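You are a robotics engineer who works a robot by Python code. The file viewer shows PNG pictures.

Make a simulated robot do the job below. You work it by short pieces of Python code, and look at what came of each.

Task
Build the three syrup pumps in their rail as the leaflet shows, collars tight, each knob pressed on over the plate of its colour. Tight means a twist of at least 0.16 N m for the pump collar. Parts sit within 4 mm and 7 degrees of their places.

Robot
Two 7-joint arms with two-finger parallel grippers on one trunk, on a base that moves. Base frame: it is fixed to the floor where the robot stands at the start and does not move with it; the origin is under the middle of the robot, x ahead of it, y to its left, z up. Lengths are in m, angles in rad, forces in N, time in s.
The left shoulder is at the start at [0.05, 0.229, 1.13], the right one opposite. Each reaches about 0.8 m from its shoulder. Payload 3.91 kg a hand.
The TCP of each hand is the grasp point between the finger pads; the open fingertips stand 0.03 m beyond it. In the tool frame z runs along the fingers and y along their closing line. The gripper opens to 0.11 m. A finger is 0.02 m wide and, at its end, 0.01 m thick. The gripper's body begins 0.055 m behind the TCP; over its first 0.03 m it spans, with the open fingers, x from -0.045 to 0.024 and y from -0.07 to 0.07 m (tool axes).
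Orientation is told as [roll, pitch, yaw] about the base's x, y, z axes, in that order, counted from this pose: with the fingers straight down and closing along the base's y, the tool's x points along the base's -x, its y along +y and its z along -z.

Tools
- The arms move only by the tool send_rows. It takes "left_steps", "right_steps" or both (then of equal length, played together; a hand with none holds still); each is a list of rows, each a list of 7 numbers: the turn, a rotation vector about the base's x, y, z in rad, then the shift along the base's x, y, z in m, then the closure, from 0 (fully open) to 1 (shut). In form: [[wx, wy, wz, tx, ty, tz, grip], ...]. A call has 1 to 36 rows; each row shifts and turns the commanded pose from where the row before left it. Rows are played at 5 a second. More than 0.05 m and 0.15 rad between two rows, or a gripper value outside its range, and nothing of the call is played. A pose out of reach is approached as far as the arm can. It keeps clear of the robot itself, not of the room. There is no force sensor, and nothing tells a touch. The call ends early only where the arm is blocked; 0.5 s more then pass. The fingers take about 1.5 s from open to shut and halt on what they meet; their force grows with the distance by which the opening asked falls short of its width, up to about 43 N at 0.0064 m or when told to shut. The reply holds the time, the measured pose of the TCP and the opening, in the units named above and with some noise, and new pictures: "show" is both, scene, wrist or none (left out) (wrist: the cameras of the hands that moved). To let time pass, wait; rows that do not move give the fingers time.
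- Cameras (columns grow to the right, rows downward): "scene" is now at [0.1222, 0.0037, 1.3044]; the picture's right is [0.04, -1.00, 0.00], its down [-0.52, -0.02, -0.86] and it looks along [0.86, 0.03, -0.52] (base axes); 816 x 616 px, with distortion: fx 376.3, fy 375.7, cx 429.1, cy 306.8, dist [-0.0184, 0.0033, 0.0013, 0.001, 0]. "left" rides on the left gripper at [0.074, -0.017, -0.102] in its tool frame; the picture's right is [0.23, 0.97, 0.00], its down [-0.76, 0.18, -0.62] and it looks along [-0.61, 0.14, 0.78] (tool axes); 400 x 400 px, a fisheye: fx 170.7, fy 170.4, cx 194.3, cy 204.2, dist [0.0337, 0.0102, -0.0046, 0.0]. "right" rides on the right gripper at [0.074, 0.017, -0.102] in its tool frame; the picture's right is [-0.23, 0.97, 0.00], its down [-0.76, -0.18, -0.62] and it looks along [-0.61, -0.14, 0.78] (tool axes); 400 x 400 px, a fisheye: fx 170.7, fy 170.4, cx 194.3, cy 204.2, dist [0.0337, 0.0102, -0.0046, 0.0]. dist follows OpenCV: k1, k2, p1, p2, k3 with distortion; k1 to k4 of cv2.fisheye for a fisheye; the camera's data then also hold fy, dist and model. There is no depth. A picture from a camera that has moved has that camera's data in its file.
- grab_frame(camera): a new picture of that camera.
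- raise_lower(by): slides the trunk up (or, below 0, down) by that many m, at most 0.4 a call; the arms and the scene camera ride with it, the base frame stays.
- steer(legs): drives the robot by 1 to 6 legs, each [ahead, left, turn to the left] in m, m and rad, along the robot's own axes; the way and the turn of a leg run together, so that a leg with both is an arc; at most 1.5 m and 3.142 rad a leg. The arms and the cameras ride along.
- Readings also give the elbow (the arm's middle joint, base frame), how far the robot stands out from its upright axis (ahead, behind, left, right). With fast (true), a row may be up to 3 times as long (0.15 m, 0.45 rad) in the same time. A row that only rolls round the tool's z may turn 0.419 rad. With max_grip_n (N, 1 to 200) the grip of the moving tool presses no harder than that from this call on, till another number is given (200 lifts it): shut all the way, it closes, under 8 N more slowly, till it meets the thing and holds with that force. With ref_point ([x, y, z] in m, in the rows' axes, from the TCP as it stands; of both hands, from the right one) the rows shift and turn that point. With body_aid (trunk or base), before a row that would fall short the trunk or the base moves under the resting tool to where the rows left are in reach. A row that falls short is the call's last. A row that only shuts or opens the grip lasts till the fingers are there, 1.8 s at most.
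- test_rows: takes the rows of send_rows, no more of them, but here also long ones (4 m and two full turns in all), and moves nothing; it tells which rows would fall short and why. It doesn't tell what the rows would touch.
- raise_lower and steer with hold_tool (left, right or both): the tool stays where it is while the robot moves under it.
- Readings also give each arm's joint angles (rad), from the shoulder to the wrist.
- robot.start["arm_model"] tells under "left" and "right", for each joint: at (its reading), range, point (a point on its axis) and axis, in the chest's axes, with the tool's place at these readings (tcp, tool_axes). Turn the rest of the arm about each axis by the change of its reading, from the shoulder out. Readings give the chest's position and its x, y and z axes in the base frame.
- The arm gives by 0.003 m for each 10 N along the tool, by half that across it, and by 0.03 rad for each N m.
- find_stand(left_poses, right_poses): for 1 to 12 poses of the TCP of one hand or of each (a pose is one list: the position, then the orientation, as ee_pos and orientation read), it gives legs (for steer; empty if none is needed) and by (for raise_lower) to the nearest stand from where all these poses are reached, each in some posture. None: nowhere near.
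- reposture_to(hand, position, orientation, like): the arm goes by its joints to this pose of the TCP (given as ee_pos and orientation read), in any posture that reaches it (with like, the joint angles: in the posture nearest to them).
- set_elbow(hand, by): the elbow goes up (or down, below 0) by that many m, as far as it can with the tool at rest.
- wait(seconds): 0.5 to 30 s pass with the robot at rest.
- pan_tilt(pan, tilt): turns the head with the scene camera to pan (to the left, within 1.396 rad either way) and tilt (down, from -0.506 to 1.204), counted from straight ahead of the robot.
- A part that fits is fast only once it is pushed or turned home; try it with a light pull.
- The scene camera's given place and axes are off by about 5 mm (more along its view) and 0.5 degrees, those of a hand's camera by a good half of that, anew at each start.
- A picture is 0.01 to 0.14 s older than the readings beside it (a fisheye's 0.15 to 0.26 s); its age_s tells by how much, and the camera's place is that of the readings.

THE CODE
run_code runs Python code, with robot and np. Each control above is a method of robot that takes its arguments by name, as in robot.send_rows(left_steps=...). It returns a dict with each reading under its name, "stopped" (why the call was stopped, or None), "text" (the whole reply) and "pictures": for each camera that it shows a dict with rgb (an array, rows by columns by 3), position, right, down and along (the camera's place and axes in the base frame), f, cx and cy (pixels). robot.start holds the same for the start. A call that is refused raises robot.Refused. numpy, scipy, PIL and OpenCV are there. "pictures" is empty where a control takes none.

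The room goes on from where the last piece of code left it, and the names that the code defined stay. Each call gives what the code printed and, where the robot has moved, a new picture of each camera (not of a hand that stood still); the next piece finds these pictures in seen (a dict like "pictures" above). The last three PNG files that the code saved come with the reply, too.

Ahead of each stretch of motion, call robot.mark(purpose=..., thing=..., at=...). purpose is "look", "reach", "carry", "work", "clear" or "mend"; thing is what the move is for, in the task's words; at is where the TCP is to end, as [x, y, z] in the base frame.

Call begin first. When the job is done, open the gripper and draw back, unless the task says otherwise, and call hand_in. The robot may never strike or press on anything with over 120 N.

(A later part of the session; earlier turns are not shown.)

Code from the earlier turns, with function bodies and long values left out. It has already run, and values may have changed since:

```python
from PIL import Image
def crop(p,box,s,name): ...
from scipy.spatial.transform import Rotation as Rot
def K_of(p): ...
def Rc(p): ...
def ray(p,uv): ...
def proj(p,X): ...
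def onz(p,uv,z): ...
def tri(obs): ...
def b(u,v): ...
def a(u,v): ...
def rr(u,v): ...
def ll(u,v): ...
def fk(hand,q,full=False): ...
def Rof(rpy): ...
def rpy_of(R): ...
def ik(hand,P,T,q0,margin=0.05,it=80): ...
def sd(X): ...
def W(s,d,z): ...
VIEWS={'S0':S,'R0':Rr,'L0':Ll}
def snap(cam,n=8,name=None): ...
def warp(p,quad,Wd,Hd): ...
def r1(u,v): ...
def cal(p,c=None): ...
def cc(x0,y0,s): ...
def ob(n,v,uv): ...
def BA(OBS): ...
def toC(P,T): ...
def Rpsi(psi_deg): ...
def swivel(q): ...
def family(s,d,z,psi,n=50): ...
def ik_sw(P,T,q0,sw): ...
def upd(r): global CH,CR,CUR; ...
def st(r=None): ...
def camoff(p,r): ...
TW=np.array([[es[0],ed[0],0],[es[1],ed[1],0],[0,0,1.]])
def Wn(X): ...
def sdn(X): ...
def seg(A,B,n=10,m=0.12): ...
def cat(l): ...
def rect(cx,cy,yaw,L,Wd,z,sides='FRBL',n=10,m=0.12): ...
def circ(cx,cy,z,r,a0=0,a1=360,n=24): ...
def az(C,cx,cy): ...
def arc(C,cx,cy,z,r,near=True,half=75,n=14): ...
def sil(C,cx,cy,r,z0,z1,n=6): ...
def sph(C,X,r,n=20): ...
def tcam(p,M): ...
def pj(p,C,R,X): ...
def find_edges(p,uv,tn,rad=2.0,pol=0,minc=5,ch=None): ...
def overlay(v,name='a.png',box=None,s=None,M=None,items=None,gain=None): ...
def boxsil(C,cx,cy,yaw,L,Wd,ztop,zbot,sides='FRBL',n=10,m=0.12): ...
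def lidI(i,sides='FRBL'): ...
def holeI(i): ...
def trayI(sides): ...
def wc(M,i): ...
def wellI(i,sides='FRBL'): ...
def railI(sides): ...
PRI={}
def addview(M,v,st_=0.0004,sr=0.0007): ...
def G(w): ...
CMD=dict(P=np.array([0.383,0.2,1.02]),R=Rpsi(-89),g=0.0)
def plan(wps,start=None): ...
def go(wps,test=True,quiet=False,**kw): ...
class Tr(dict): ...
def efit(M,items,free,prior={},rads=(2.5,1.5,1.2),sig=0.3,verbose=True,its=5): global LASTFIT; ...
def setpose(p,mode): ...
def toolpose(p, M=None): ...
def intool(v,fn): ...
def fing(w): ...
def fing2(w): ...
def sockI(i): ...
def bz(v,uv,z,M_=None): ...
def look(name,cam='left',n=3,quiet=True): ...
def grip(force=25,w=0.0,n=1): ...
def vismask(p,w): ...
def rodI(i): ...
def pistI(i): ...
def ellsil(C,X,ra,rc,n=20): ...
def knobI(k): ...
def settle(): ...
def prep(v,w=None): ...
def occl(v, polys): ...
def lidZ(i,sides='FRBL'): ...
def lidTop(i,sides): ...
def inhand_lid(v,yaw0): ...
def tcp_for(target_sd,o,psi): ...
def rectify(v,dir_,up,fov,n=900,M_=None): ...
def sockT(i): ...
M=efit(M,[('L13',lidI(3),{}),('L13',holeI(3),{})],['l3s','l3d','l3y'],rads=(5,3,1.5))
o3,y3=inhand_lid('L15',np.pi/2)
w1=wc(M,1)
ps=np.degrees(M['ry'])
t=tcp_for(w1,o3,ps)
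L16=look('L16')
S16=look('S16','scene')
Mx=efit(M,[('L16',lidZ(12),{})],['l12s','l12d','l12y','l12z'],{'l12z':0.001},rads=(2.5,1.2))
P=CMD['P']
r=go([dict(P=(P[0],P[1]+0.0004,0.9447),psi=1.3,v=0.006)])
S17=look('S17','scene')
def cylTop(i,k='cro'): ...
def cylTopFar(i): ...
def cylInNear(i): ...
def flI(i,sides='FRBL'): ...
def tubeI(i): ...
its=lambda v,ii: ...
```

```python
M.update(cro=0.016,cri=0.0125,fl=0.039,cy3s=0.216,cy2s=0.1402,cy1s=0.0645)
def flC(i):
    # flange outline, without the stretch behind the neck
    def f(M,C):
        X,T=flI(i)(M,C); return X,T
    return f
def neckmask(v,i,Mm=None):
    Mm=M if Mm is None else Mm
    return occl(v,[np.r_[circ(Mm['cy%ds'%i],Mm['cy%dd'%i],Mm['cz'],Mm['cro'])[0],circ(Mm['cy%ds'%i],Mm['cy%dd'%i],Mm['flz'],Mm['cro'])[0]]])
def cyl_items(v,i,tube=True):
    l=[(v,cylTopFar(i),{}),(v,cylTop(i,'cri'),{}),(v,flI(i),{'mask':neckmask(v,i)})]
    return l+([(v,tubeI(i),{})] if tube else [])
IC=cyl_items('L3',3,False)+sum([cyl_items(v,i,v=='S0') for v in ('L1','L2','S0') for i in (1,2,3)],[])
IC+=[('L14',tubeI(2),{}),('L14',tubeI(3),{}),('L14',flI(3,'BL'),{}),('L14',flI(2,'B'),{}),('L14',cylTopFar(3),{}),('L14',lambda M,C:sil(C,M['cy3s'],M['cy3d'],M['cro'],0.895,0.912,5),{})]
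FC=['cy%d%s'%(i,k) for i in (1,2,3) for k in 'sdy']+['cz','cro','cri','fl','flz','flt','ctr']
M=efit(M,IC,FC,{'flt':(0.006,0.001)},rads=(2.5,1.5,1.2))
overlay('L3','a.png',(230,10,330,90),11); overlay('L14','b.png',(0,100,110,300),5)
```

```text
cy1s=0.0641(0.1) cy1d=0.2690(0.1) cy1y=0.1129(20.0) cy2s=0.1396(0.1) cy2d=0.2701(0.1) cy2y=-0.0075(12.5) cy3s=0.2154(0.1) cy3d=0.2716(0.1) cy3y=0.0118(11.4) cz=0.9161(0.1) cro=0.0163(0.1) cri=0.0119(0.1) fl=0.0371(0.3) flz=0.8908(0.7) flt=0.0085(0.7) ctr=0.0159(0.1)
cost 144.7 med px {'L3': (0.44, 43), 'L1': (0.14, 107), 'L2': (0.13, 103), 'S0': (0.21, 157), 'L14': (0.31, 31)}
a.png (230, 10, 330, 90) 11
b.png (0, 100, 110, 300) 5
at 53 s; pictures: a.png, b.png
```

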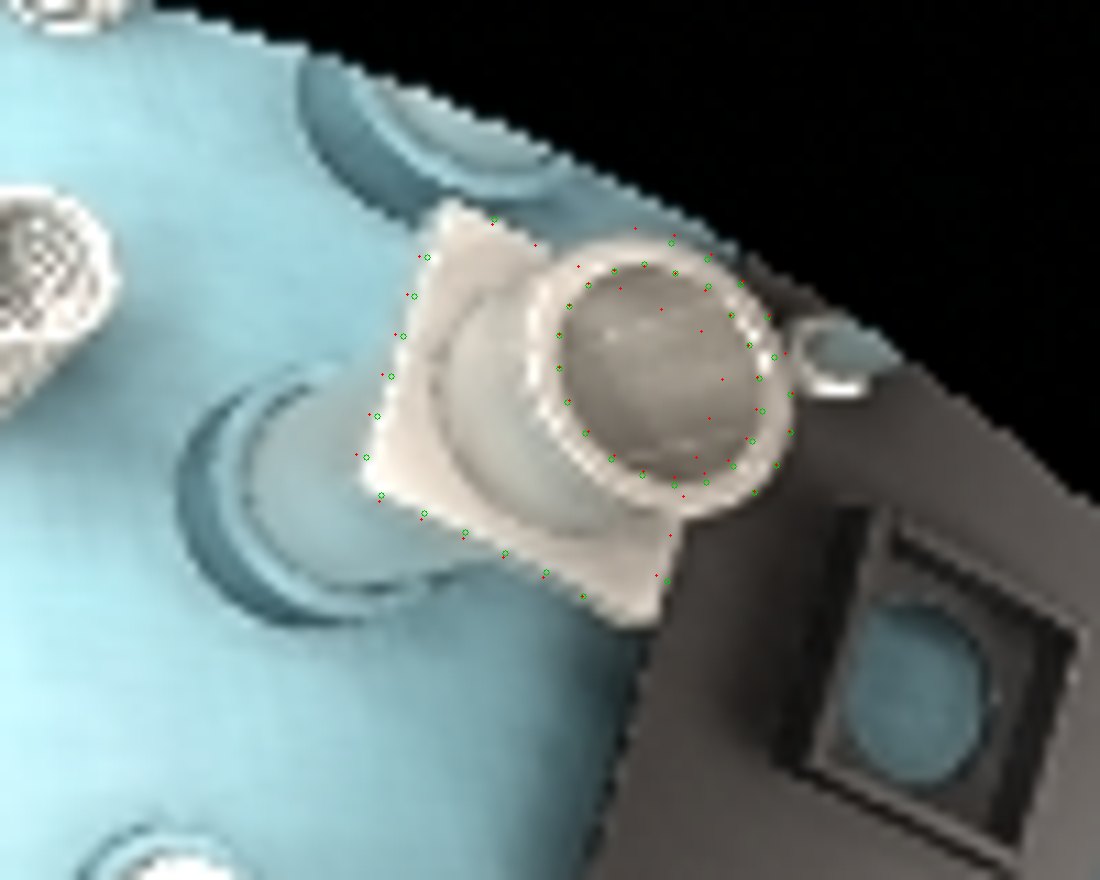

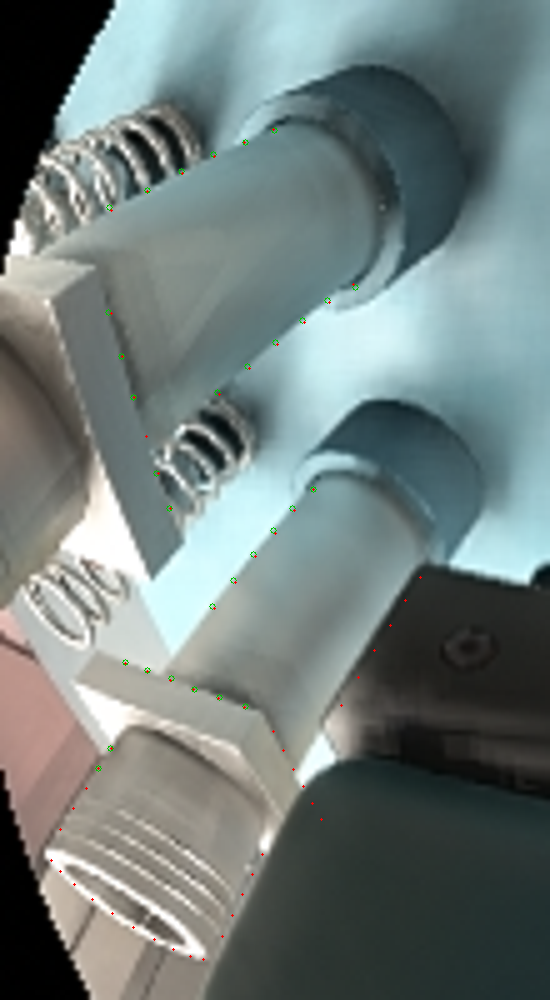

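```python
robot.mark(purpose='clear',thing='third pump lid',at=W(0.59,0.127,1.0).tolist())
r=grip(25,0.064)
t=np.array([M['cy3s'],M['cy3d']])
robot.mark(purpose='reach',thing='pump cylinder',at=W(t[0],t[1],0.928).tolist())
r=go([dict(P=(0.5924,0.127,1.0),b=0.025),dict(P=(t[0],t[1],1.0),psi=0.9,w=0.054,b=0.03),dict(P=(t[0],t[1]-0.0007,0.9275),v=0.022)])
settle(); st(); L18=look('L18'); S18=look('S18','scene'); prep('L18')
its=lambda v,ii:[(v,f(i),{}) for i in ii for f in (cylTop,lambda i:cylTop(i,'cri'),flI,tubeI)]
overlay('L18','a.png',(110,90,290,250),6,M,its('L18',(3,)))
crop(L18,(60,0,360,250),4,'b.png')
```

```text
t 53.8 stop None tcp [0.5937 0.1277 0.9451] rp [ 0.002 -0.002] psi 1.21 w 0.0641 q [ 1.2   0.94 -1.25  2.04  1.39 -1.69  1.95] elb [0.31 0.21 1.1 ] chest [ 0.192  -0.1608  1.17  ]
rows 16 cmd [0.2154 0.2709 0.9275] err mm [0.5 0.7 1.3]
t 57.4 stop None tcp [0.2159 0.2716 0.9288] rp [0.006 0.001] psi 0.98 w 0.0545 q [ 1.18  2.07 -1.53  1.94  1.64 -1.22  0.74] elb [0.04 0.05 1.22] chest [ 0.1921 -0.1607  1.1701]
t 57.9 stop None tcp [0.2161 0.2716 0.9292] rp [0.006 0.001] psi 1.09 w 0.0545 q [ 1.18  2.07 -1.53  1.94  1.64 -1.22  0.74] elb [0.04 0.04 1.22] chest [ 0.192  -0.1608  1.1701]
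L18 given-read mm [0.5 2.1 1. ] mrad [ 1.4 -1.1  0.5]
a.png (110, 90, 290, 250) 6
at 58 s; pictures: scene, left, a.png, b.png
```

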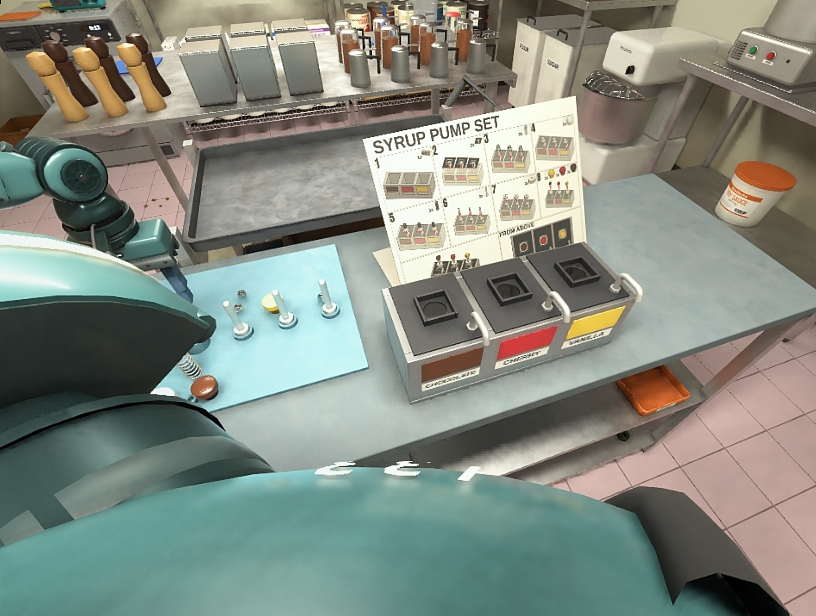

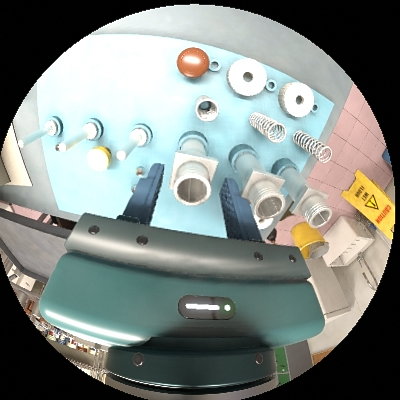

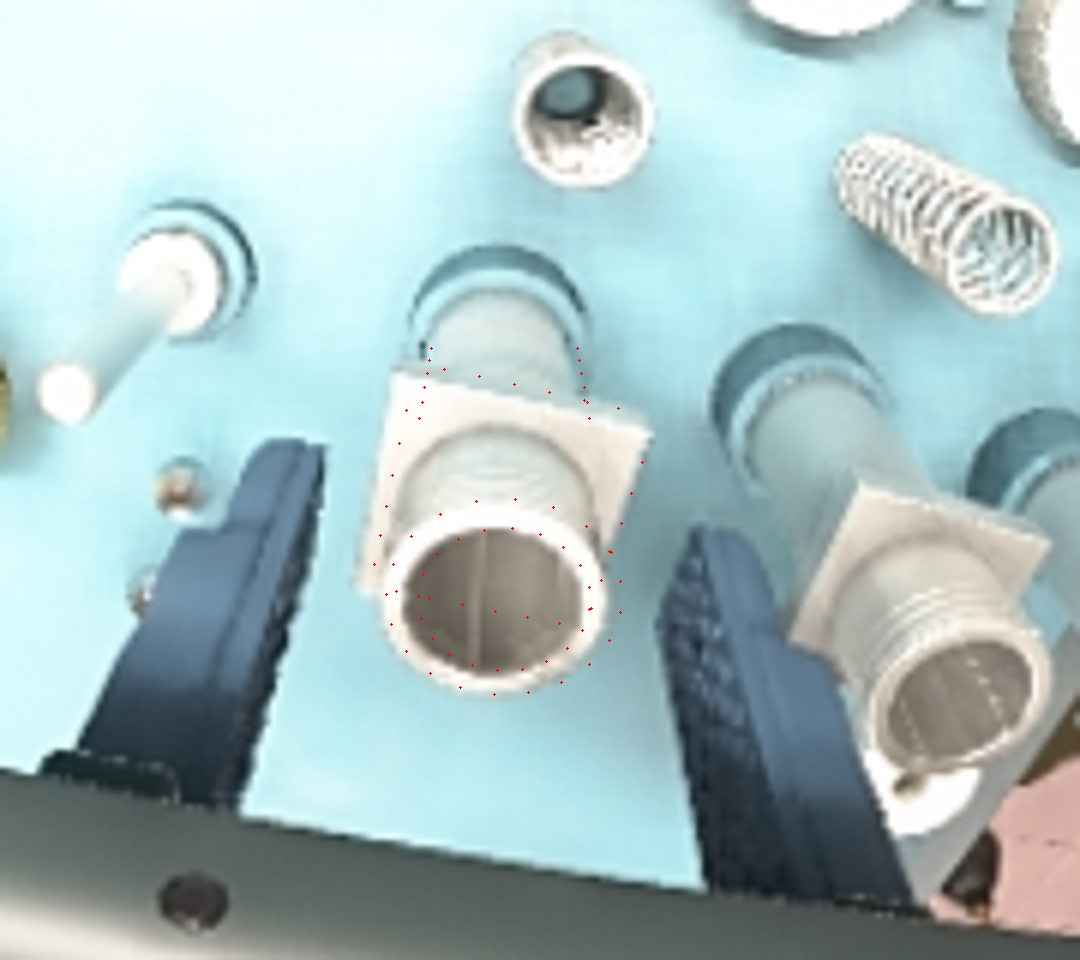

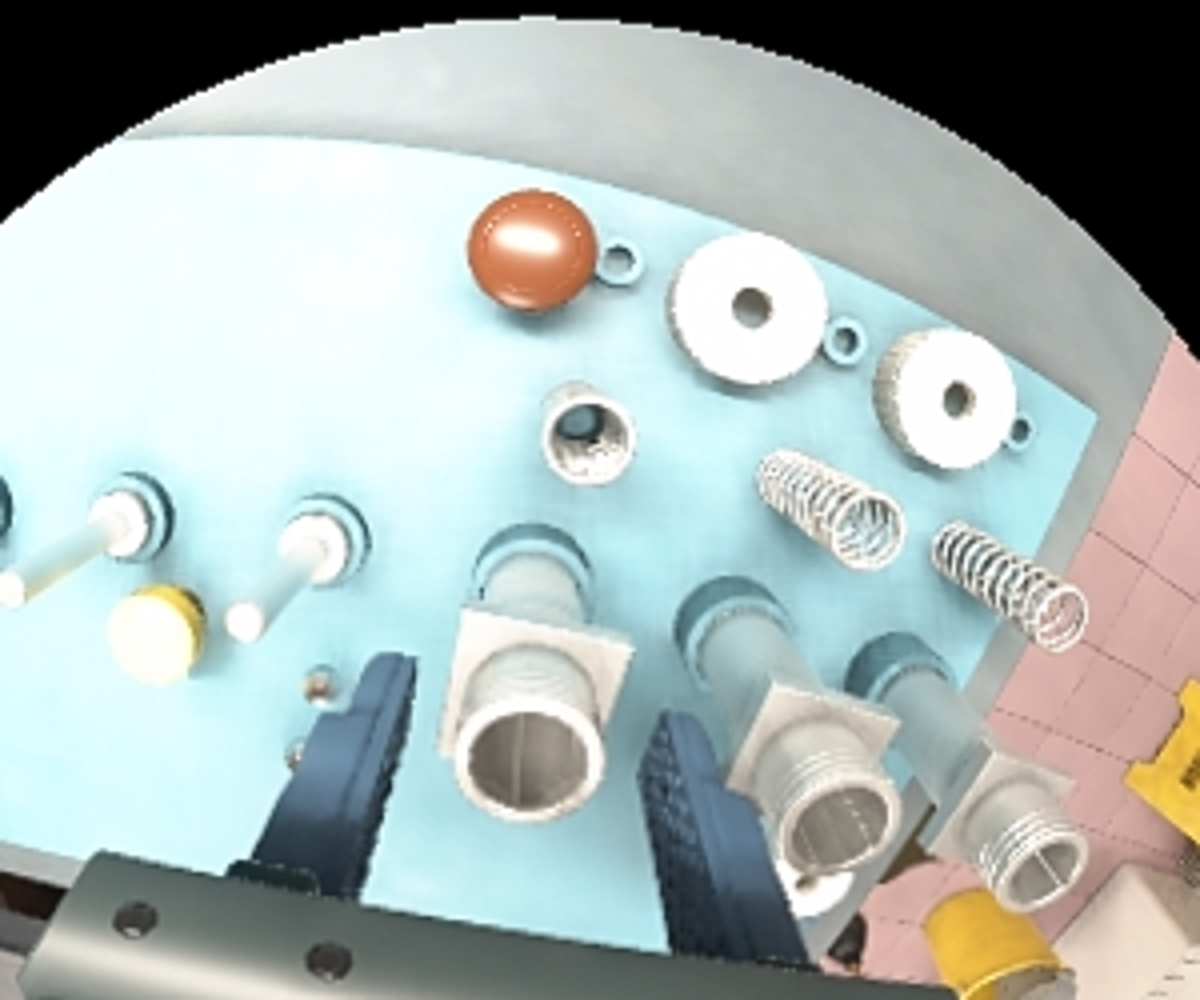

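```python
M.update(fl=0.0395,flt=0.006,cy3s=0.2163,cro=0.0158)
def neckSil(i): return lambda M,C: sil(C,M['cy%ds'%i],M['cy%dd'%i],M['cro'],M['flz']+0.003,M['cz']-0.01,4)
IC2=[('L18',cylTopFar(3),{}),('L18',cylTop(3,'cri'),{}),('L18',flI(3,'FLR'),{'mask':neckmask('L18',3)}),('L18',tubeI(3),{'mask':lambda uv:uv[:,1]<152}),
     ('L18',cylTop(2,'cri'),{}),('L18',flI(2,'FR'),{'mask':neckmask('L18',2)}),('L18',cylTopFar(2),{}),('L18',cylTop(1,'cri'),{}),('L18',flI(1,'FR'),{'mask':neckmask('L18',1)}),('L18',cylTopFar(1),{})]
M['cy1y']=0.02
fv=addview(M,'L18',0.0005,0.001)+addview(M,'L14',0.0007,0.002)
M=efit(M,IC2+[it for it in IC if it[0]=='L14']+[(v,f,dict(o,w=.4)) for v,f,o in IC if v!='L14'],FC+fv,dict(PRI,flt=(0.006,0.001)),rads=(2.5,1.5,1.2))
overlay('L18','a.png',(160,130,350,240),6)
r=grip(25); L19=look('L19'); prep('L19'); crop(L19,(140,110,260,230),9,'b.png')
```

```text
cy1s=0.0636(0.2) cy1d=0.2697(0.2) cy1y=0.0081(14.3) cy2s=0.1398(0.2) cy2d=0.2708(0.2) cy2y=-0.0011(9.2) cy3s=0.2156(0.2) cy3d=0.2718(0.2) cy3y=0.0273(8.0) cz=0.9158(0.2) cro=0.0157(0.1) cri=0.0122(0.0) fl=0.0384(0.2) flz=0.8928(0.7) flt=0.0053(0.8) ctr=0.0158(0.1)
cost 66.8 med px {'L18': (0.14, 125), 'L14': (0.11, 32), 'L3': (0.23, 42), 'L1': (0.2, 102), 'L2': (0.21, 104), 'S0': (0.23, 141)}
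   L18 [-1.1 -0.2 -0.7 -0.2  0.3  0.3]
   L14 [ 0.3  0.5  3.9 -3.  -3.5  2.3]
a.png (160, 130, 350, 240) 6
t 59.2 stop None tcp [0.2163 0.2715 0.9292] rp [ 0.005 -0.001] psi 1.09 w 0.0319 q [ 1.18  2.07 -1.53  1.94  1.64 -1.22  0.74] elb [0.04 0.04 1.22] chest [ 0.192  -0.1608  1.1701]
L19 given-read mm [0.3 2.1 0.7] mrad [1.4 0.8 0.7]
at 59 s; pictures: scene, left, a.png, b.png
```

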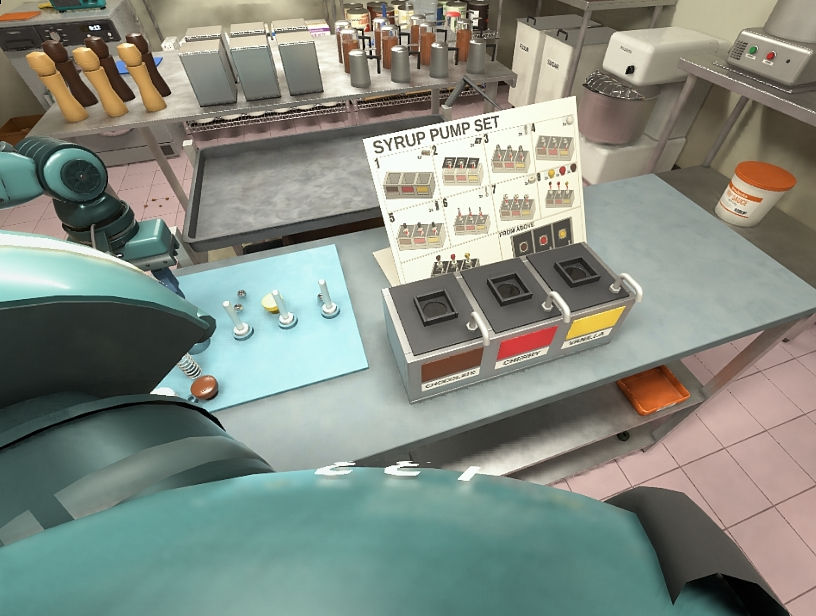

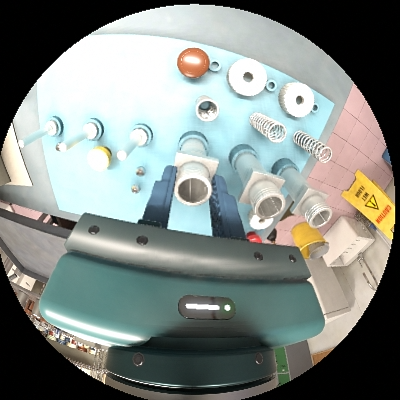

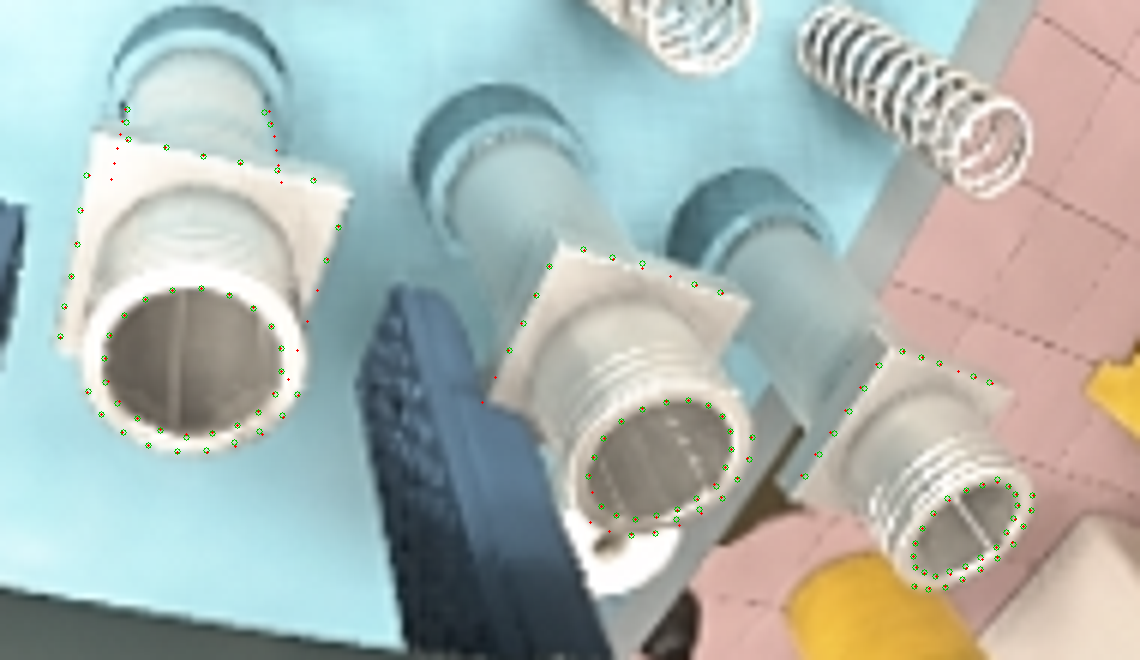

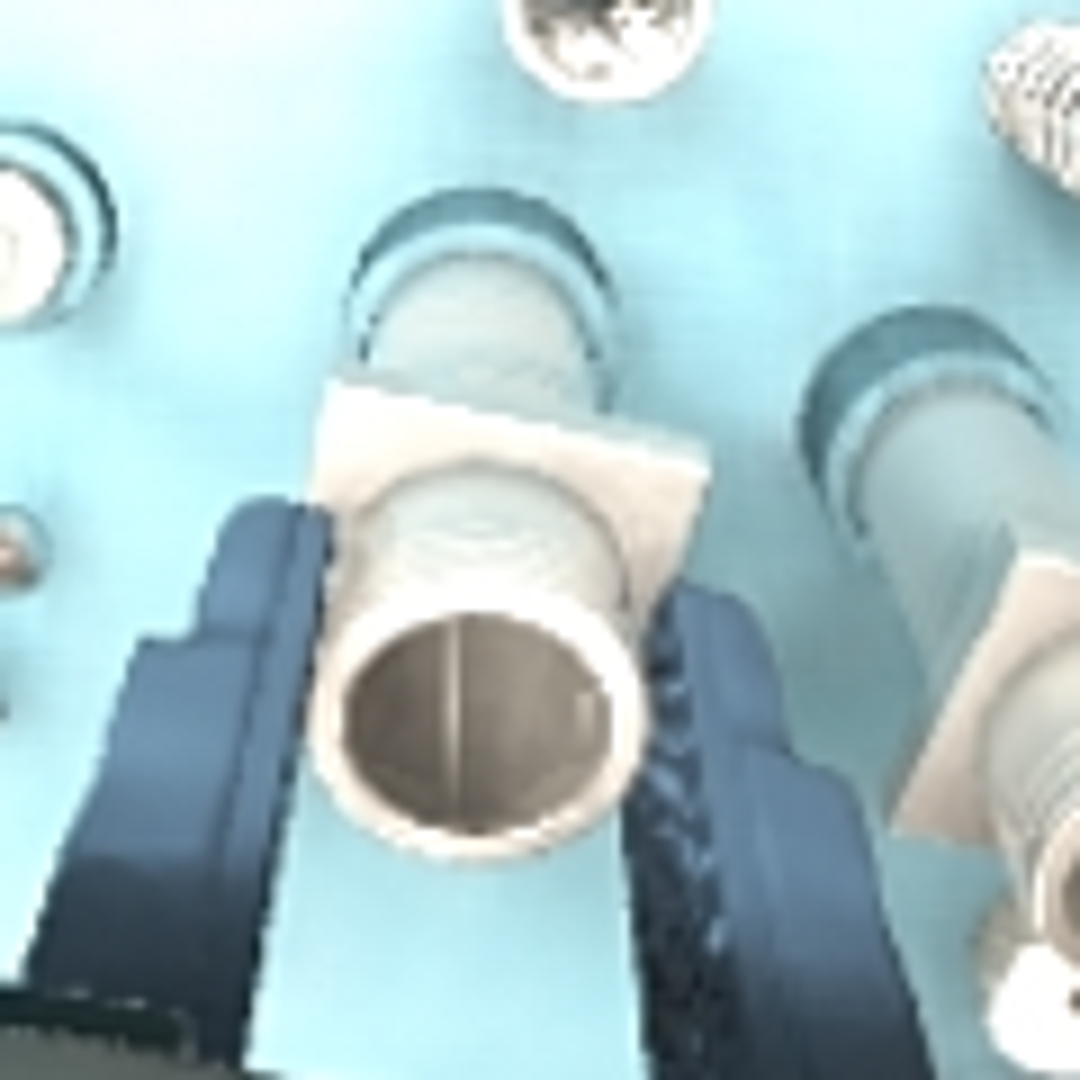

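```python
robot.mark(purpose='carry',thing='pump cylinder',at=W(M['l13s'],M['l13d'],0.955).tolist())
P=CMD['P'].copy()
r=go([dict(P=(P[0],P[1],0.955),v=0.012,b=0.005),dict(P=(P[0],P[1],1.06),b=0.03),dict(P=(0.50,0.15,1.09),b=0.08),dict(P=(M['l13s'],M['l13d'],1.085),psi=1.0,b=0.012),dict(P=(M['l13s'],M['l13d'],1.063),v=0.015)])
settle(); st(); L20=look('L20',n=5); S20=look('S20','scene'); prep('L20')
crop(L20,(120,60,280,230),7,'a.png'); crop(S20,(520,150,660,330),6,'b.png')
```

```text
rows 23 cmd [0.8238 0.1311 1.063 ] err mm [ 1.  -2.   0.8]
t 64.2 stop None tcp [0.8248 0.1291 1.0638] rp [-0.002  0.   ] psi 1.04 w 0.0318 q [ 1.65  0.18 -1.42  0.97  1.54 -1.74  1.68] elb [0.53 0.14 1.2 ] chest [ 0.1921 -0.1589  1.1743]
t 64.7 stop None tcp [0.8246 0.1291 1.064 ] rp [-0.002  0.002] psi 1.04 w 0.0318 q [ 1.65  0.18 -1.42  0.97  1.54 -1.75  1.68] elb [0.53 0.14 1.2 ] chest [ 0.1921 -0.1589  1.1743]
L20 given-read mm [ 0.3  0.8 -1.2] mrad [ 0.1 -1.7 -0.6]
at 65 s; pictures: scene, left, a.png, b.png
```

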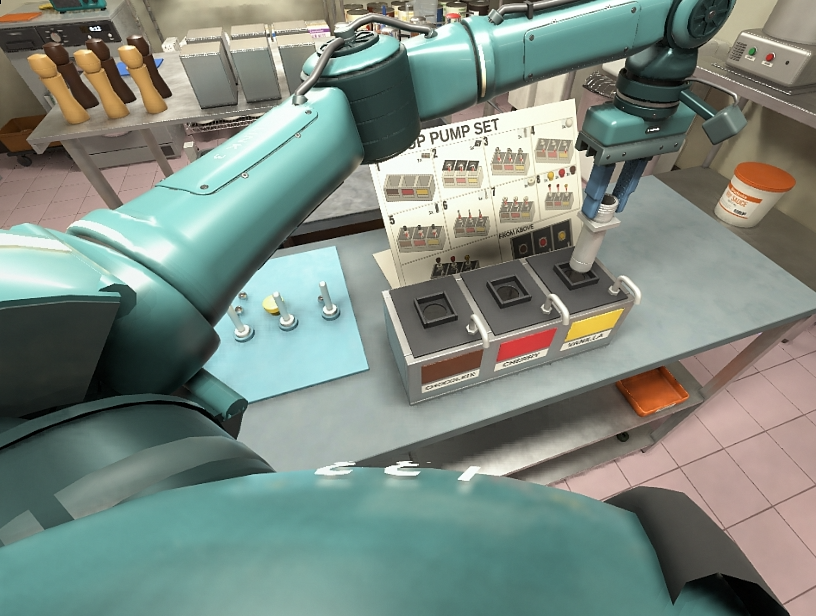

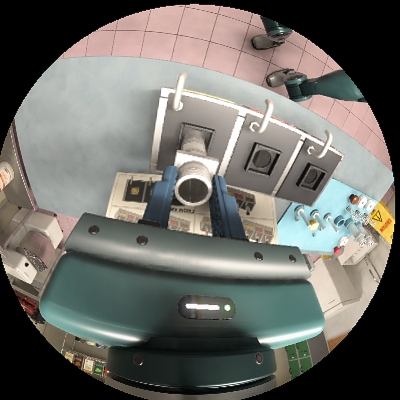

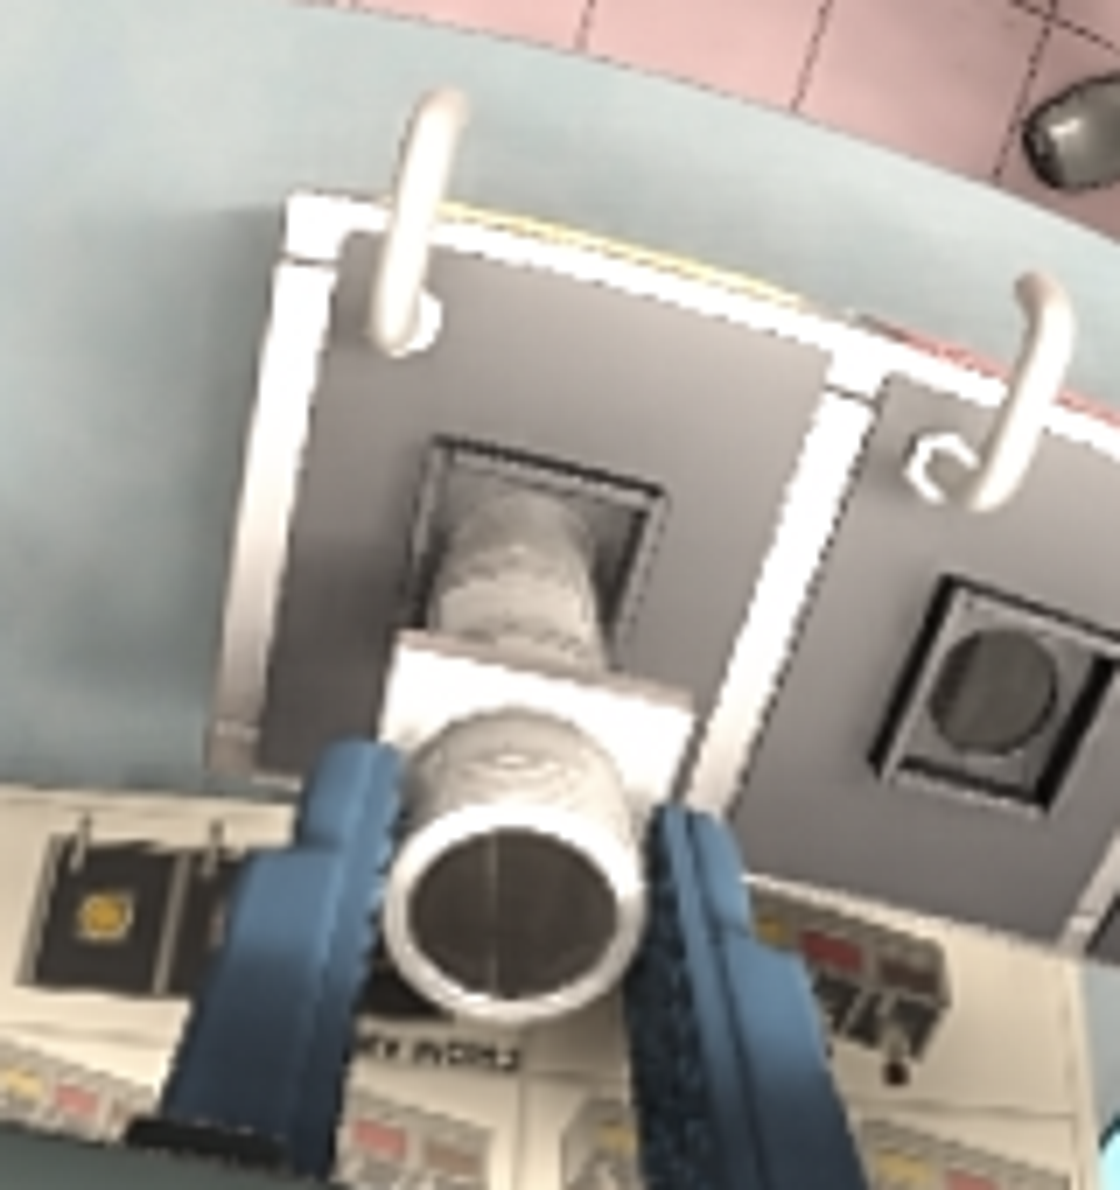

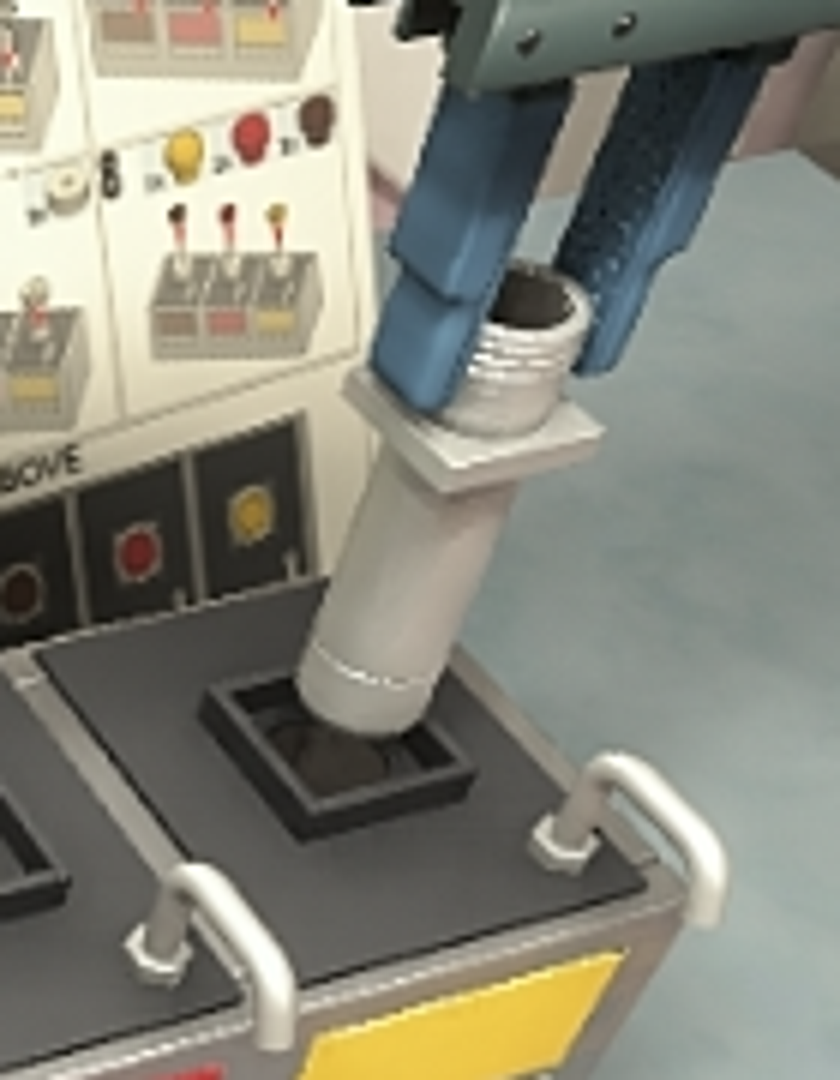

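```python
def posed(fn,pre='h'):
    def f(M,C):
        R=Rot.from_rotvec([M[pre+'a'],M[pre+'b'],0]).as_matrix(); P=np.array([M[pre+'s'],M[pre+'d'],M[pre+'z']])
        X,T=fn(M,R.T@(C-P)); return X@R.T+P,T@R.T
    return f
def lids_items(v,skip=None,ii=(11,12,13)):
    op={} if skip is None else {'mask':skip}
    return [(v,lidZ(i),op) for i in ii]
M.update(clen=0.1195,fo=0.0245,flt=0.006,fl=0.039,cro=0.0159)
hTopIn=posed(lambda M,C:circ(0,0,0,M['cri'],0,360,20)); hTopFar=posed(lambda M,C:arc(C,0,0,0,M['cro'],False,75,10))
hFl=lambda sides:posed(lambda M,C:boxsil(C,0,0,M['hy'],M['fl'],M['fl'],-M['fo'],-M['fo']-M['flt'],sides,6,0.12))
hTube=lambda z0,z1:posed(lambda M,C:sil(C,0,0,M['ctr'],z0,z1,10))
hBot=posed(lambda M,C:arc(C,0,0,-M['clen'],M['ctr']-0.0005,True,70,10))
def cyl_hover(vl,vs,lid,free_dims=()):
    Mx=dict(M); P,R=toolpose(VIEWS[vl]); X=P+R@np.array([0,0,0.0134])
    Mx.update(hs=X[0],hd=X[1],hz=X[2],ha=0.,hb=0.,hy=0.02)
    body=np.r_[circ(X[0],X[1],X[2]-0.12,0.017)[0],circ(X[0],X[1],X[2],0.017)[0]]; fl_=rect(X[0],X[1],0,0.04,0.04,X[2]-0.027,m=0)[0]
    fv=addview(Mx,vl,0.002,0.002)+addview(Mx,vs,0.002,0.002)
    Mx=efit(Mx,lids_items(vl,occl(vl,[body,fl_]))+lids_items(vs,occl(vs,[body,fl_])),fv+['l%d%s'%(lid,k) for k in 'sd'],dict(PRI,**{'l%ds'%lid:0.0004,'l%dd'%lid:0.0004}),rads=(2.5,1.2))
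    P,R=toolpose(VIEWS[vl],Mx); X=P+R@np.array([0,0,0.0134]); Mx.update(hs=X[0],hd=X[1],hz=X[2])
    I=[(vl,hTopIn,{}),(vl,hTopFar,{}),(vl,hFl('FLR'),{'mask':lambda uv:uv[:,1]<168}),(vl,hTube(-0.115,-0.075),{'minc':3}),(vl,hBot,{'minc':3}),(vs,hTube(-0.115,-0.055),{}),(vs,hBot,{}),(vs,hFl('FL'),{})]
    Mx=efit(Mx,I,['hs','hd','hz','ha','hb','hy']+list(free_dims),{'hz':0.001},rads=(2.5,1.5,1.2))
    Rr_=Rot.from_rotvec([Mx['ha'],Mx['hb'],0]).as_matrix(); top=np.array([Mx['hs'],Mx['hd'],Mx['hz']]); bot=top+Rr_@[0,0,-Mx['clen']]; L=np.array([Mx['l%ds'%lid],Mx['l%dd'%lid]])
    print('top in tool',((R.T@(top-P))*1e3).round(1),'bot in tool',((R.T@(bot-P))*1e3).round(1))
    print('hole-top mm',((L-top[:2])*1e3).round(1),'hole-bot mm',((L-bot[:2])*1e3).round(1),'bot z',bot[2].round(4),'yaw err deg',np.degrees(Mx['l%dy'%lid]-np.pi/2-Mx['hy']).round(1))
    return Mx,L-top[:2],L-bot[:2]
Mx,et,eb=cyl_hover('L20','S20',13,('clen','ctr','fo','fl'))
overlay('L20','a.png',(160,110,230,215),10); overlay('S20','b.png',(555,185,635,295),10)
```

```text
l13s=0.8243(0.2) l13d=0.1303(0.2)
cost 38.9 med px {'L20': (0.1, 102), 'S20': (0.08, 107)}
   L20 [ 0.1  0.1  0.7 -0.3 -1.5  1.6]
   S20 [ 0.  -2.  -0.2  1.3 -0.5  0.4]
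hs=0.8246(0.1) hd=0.1302(0.2) hz=1.0513(0.3) ha=0.0016(2.5) hb=-0.0122(1.3) hy=0.0073(9.1) clen=0.1157(0.4) ctr=0.0161(0.1) fo=0.0207(0.4) fl=0.0403(0.5)
cost 19.6 med px {'L20': (0.15, 59), 'S20': (0.11, 40)}
top in tool [-1.1  0.1 13.4] bot in tool [ -1.5  -0.9 129. ]
hole-top mm [-0.4  0.1] hole-bot mm [-1.8 -0.1] bot z 0.9356 yaw err deg 0.6
a.png (160, 110, 230, 215) 10
b.png (555, 185, 635, 295) 10
at 65 s; pictures: a.png, b.png
```

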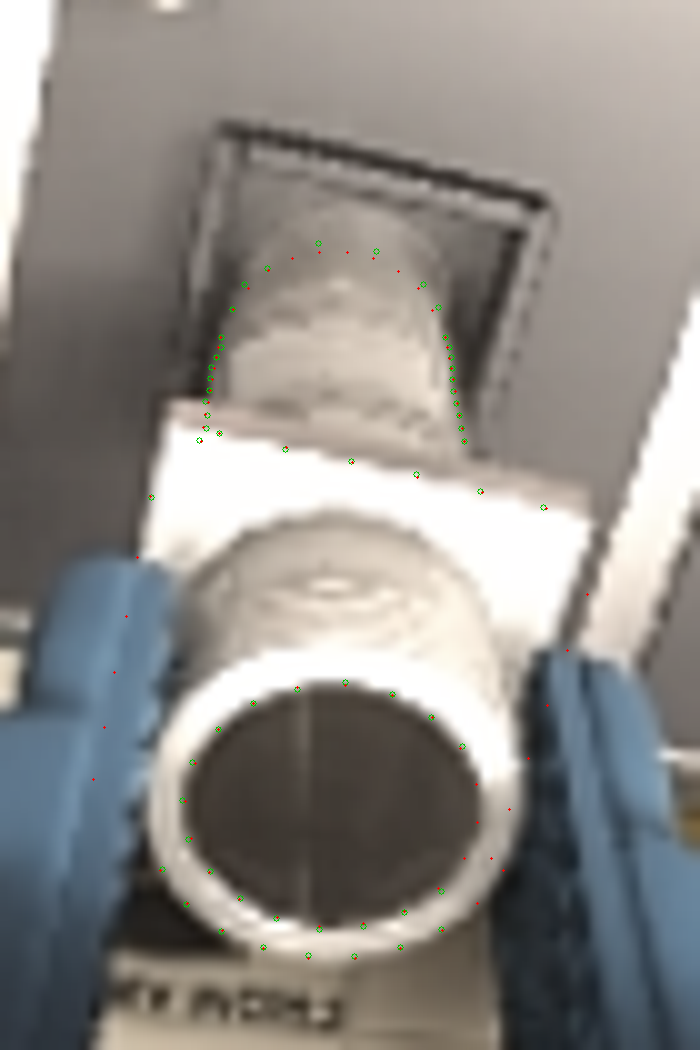

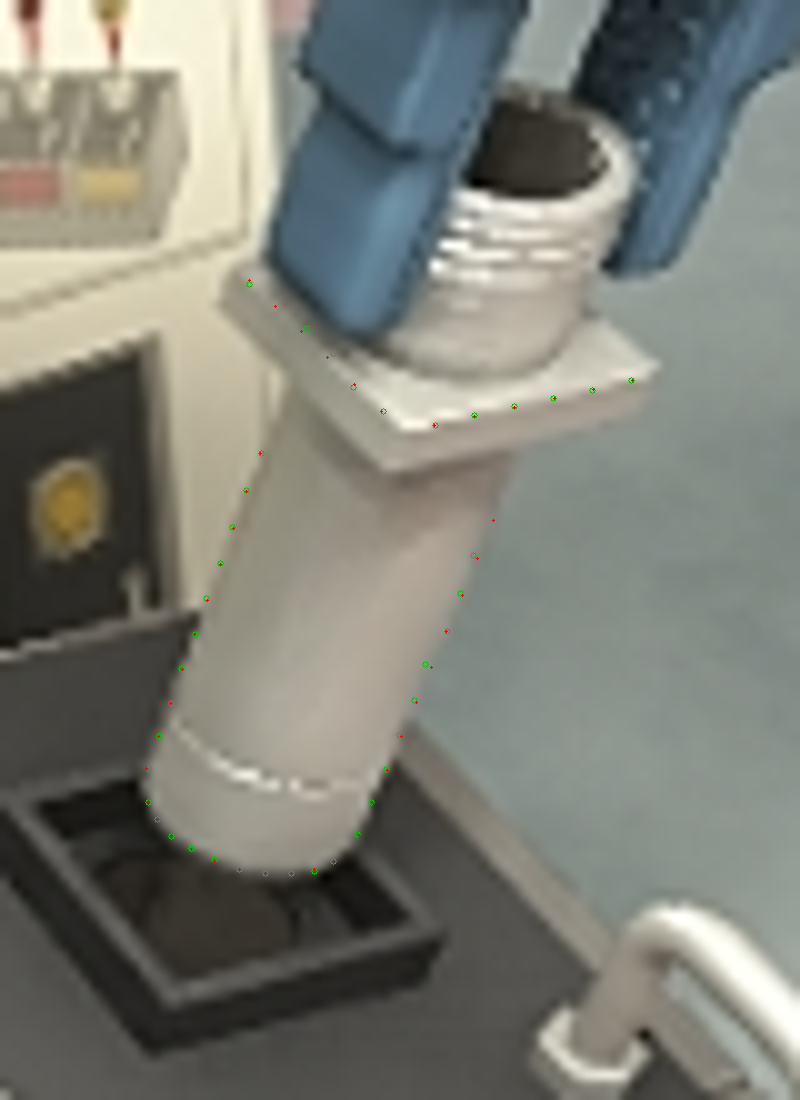

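```python
M.update(fo=0.0267,fl=0.040,ctr=0.016,clen=0.117,flz=M['cz']-0.0267,l13s=Mx['l13s'],l13d=Mx['l13d'])
hFl=lambda sides:posed(lambda M,C:rect(0,0,M['hy'],M['fl'],M['fl'],-M['fo'],sides,6,0.12))
def rd():
    return sd(CUR['left_ee_pos']),TW.T@Rof(CUR['left_orientation'])
def rotT(v): return Rot.from_rotvec(TW@np.array(v,float)).as_matrix()
def tip(o): 
    P,R=rd(); return P+R@np.array(o)
def report(o,target):
    print('tip',tip(o).round(4),'target-tip mm',((np.array(target)-tip(o)[:2])*1e3).round(1))
# foot of the cylinder in the tool frame, and where the readings put it when it is over the hole
ob_=np.array([-0.0015,-0.0009,0.130]); ot_=np.array([-0.0011,0.0001,0.0134])
aim=tip(ob_)[:2]+eb; print(aim,tip(ot_)[:2]+et)
dR=rotT([-Mx['ha']*0.8,-Mx['hb']*0.8,np.radians(0.4)])
P,R=rd(); newtip=P+TW.T@dR@TW@R@ob_
Pn=CMD['P']+np.r_[aim-newtip[:2],-0.016]
r=go([dict(P=Pn,R=dR@CMD['R'],v=0.008)]); report(ob_,aim); report(ot_,aim)
```

```text
[0.824  0.1302] [0.8241 0.1302]
rows 3 cmd [0.8233 0.1311 1.047 ] err mm [0.9 0.4 0.6]
t 65.7 stop None tcp [0.8242 0.1315 1.0476] rp [0.011 0.   ] psi 1.49 w 0.0318 q [ 1.62  0.18 -1.43  0.98  1.53 -1.73  1.69] elb [0.53 0.14 1.19] chest [ 0.1921 -0.159   1.1743]
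tip [0.8236 0.133  0.9176] target-tip mm [ 0.3 -2.8]
tip [0.8239 0.1326 1.0342] target-tip mm [ 0.  -2.4]
at 66 s; pictures: scene, left
```

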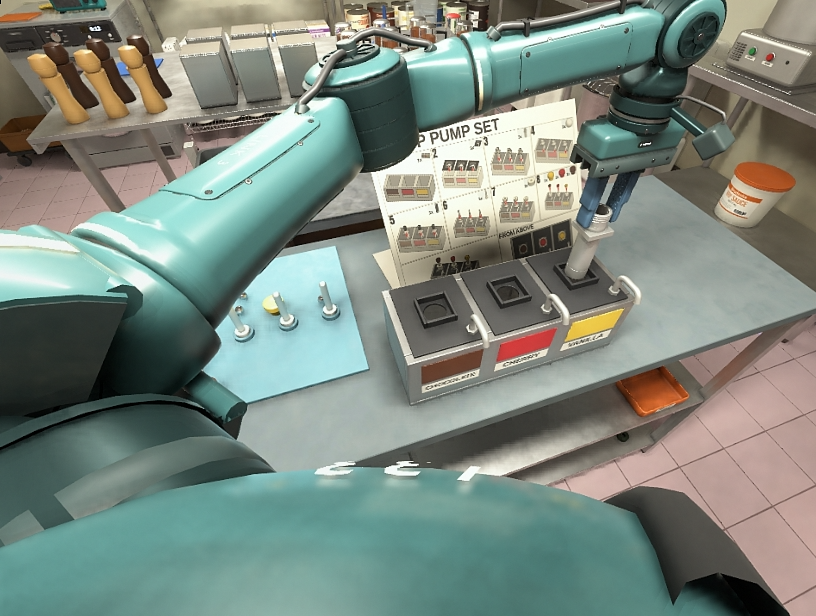

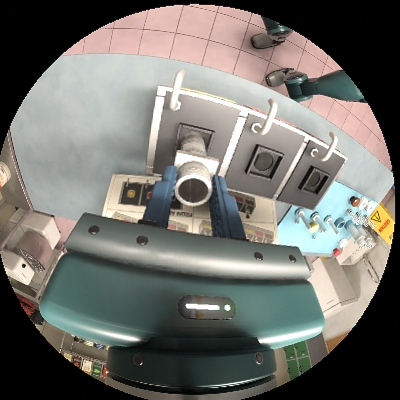

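```python
settle(); L21=look('L21',n=5); S21=look('S21','scene'); prep('L21'); report(ob_,aim)
Mx,et,eb=cyl_hover('L21','S21',13,('clen',))
overlay('L21','a.png',(160,110,230,215),10); overlay('S21','b.png',(555,195,635,300),10)
```

```text
L21 given-read mm [ 1.   0.8 -0.8] mrad [ 1.9 -0.5 -1.4]
tip [0.8239 0.1328 0.9177] target-tip mm [ 0.1 -2.6]
l13s=0.8244(0.2) l13d=0.1300(0.2)
cost 47.1 med px {'L21': (0.1, 102), 'S21': (0.08, 107)}
   L21 [-0.7 -0.6  0.7 -0.4 -2.4  2. ]
   S21 [-0.2 -1.9  0.   0.9 -0.2 -0.4]
hs=0.8233(0.1) hd=0.1316(0.2) hz=1.0351(0.2) ha=0.0028(2.1) hb=-0.0022(1.4) hy=0.0237(8.3) clen=0.1149(0.3)
cost 25.1 med px {'L21': (0.18, 62), 'S21': (0.1, 40)}
top in tool [-1.   0.1 13.2] bot in tool [ -1.3  -0.9 128.1]
hole-top mm [ 1.1 -1.6] hole-bot mm [ 0.8 -1.9] bot z 0.9202 yaw err deg -0.3
a.png (160, 110, 230, 215) 10
b.png (555, 195, 635, 300) 10
at 66 s; pictures: scene, a.png, b.png
```

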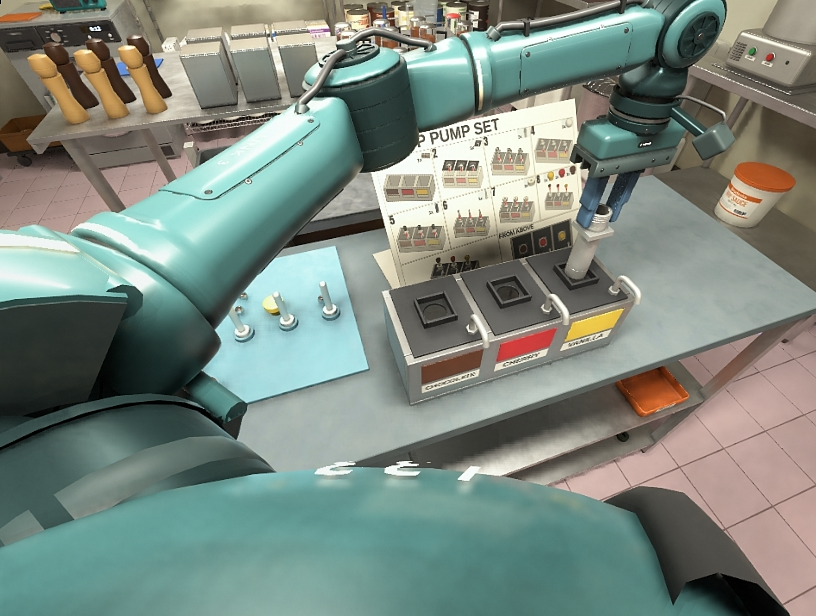

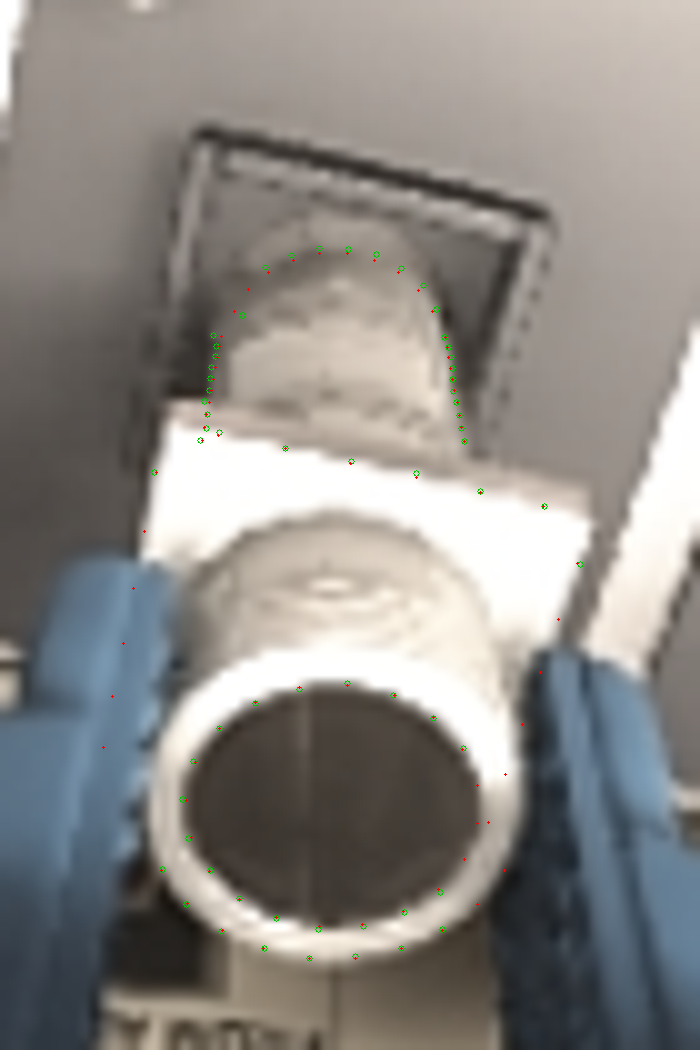

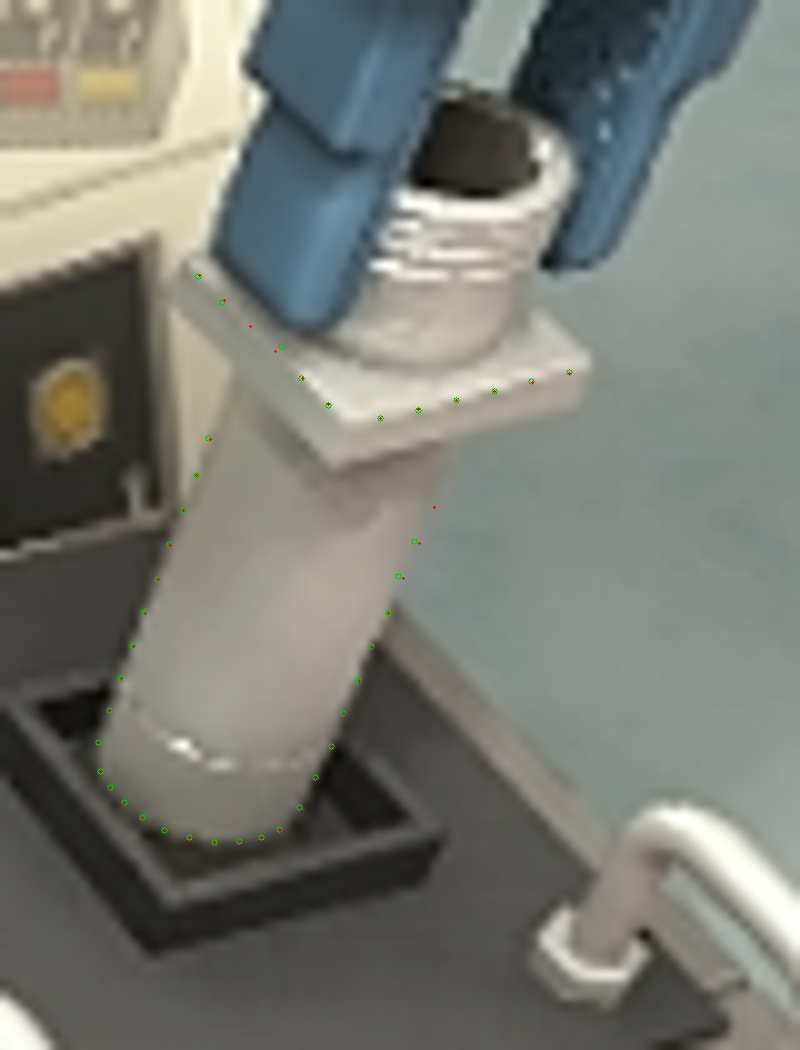

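```python
aim=tip(ob_)[:2]+eb*0.5+0.5*(aim-tip(ob_)[:2]); print(aim)
Pn=CMD['P']+np.r_[aim-tip(ob_)[:2],0]+[0,-0.0003,0]
r=go([dict(P=Pn+[0,0,-0.004],v=0.003,b=0.001),dict(P=Pn+[0,0,-0.022],v=0.005)]); report(ob_,aim); report(ot_,aim)
```

```text
[0.8243 0.1305]
rows 6 cmd [0.8238 0.1286 1.025 ] err mm [-0.6  1.1  1.6]
t 67.7 stop None tcp [0.8232 0.1297 1.0266] rp [0.009 0.   ] psi 1.49 w 0.0318 q [ 1.58  0.19 -1.44  1.    1.51 -1.7   1.7 ] elb [0.53 0.14 1.18] chest [ 0.1921 -0.159   1.1743]
tip [0.8229 0.1312 0.8966] target-tip mm [ 1.4 -0.6]
tip [0.8229 0.1308 1.0132] target-tip mm [ 1.4 -0.2]
at 68 s; pictures: scene, left
```

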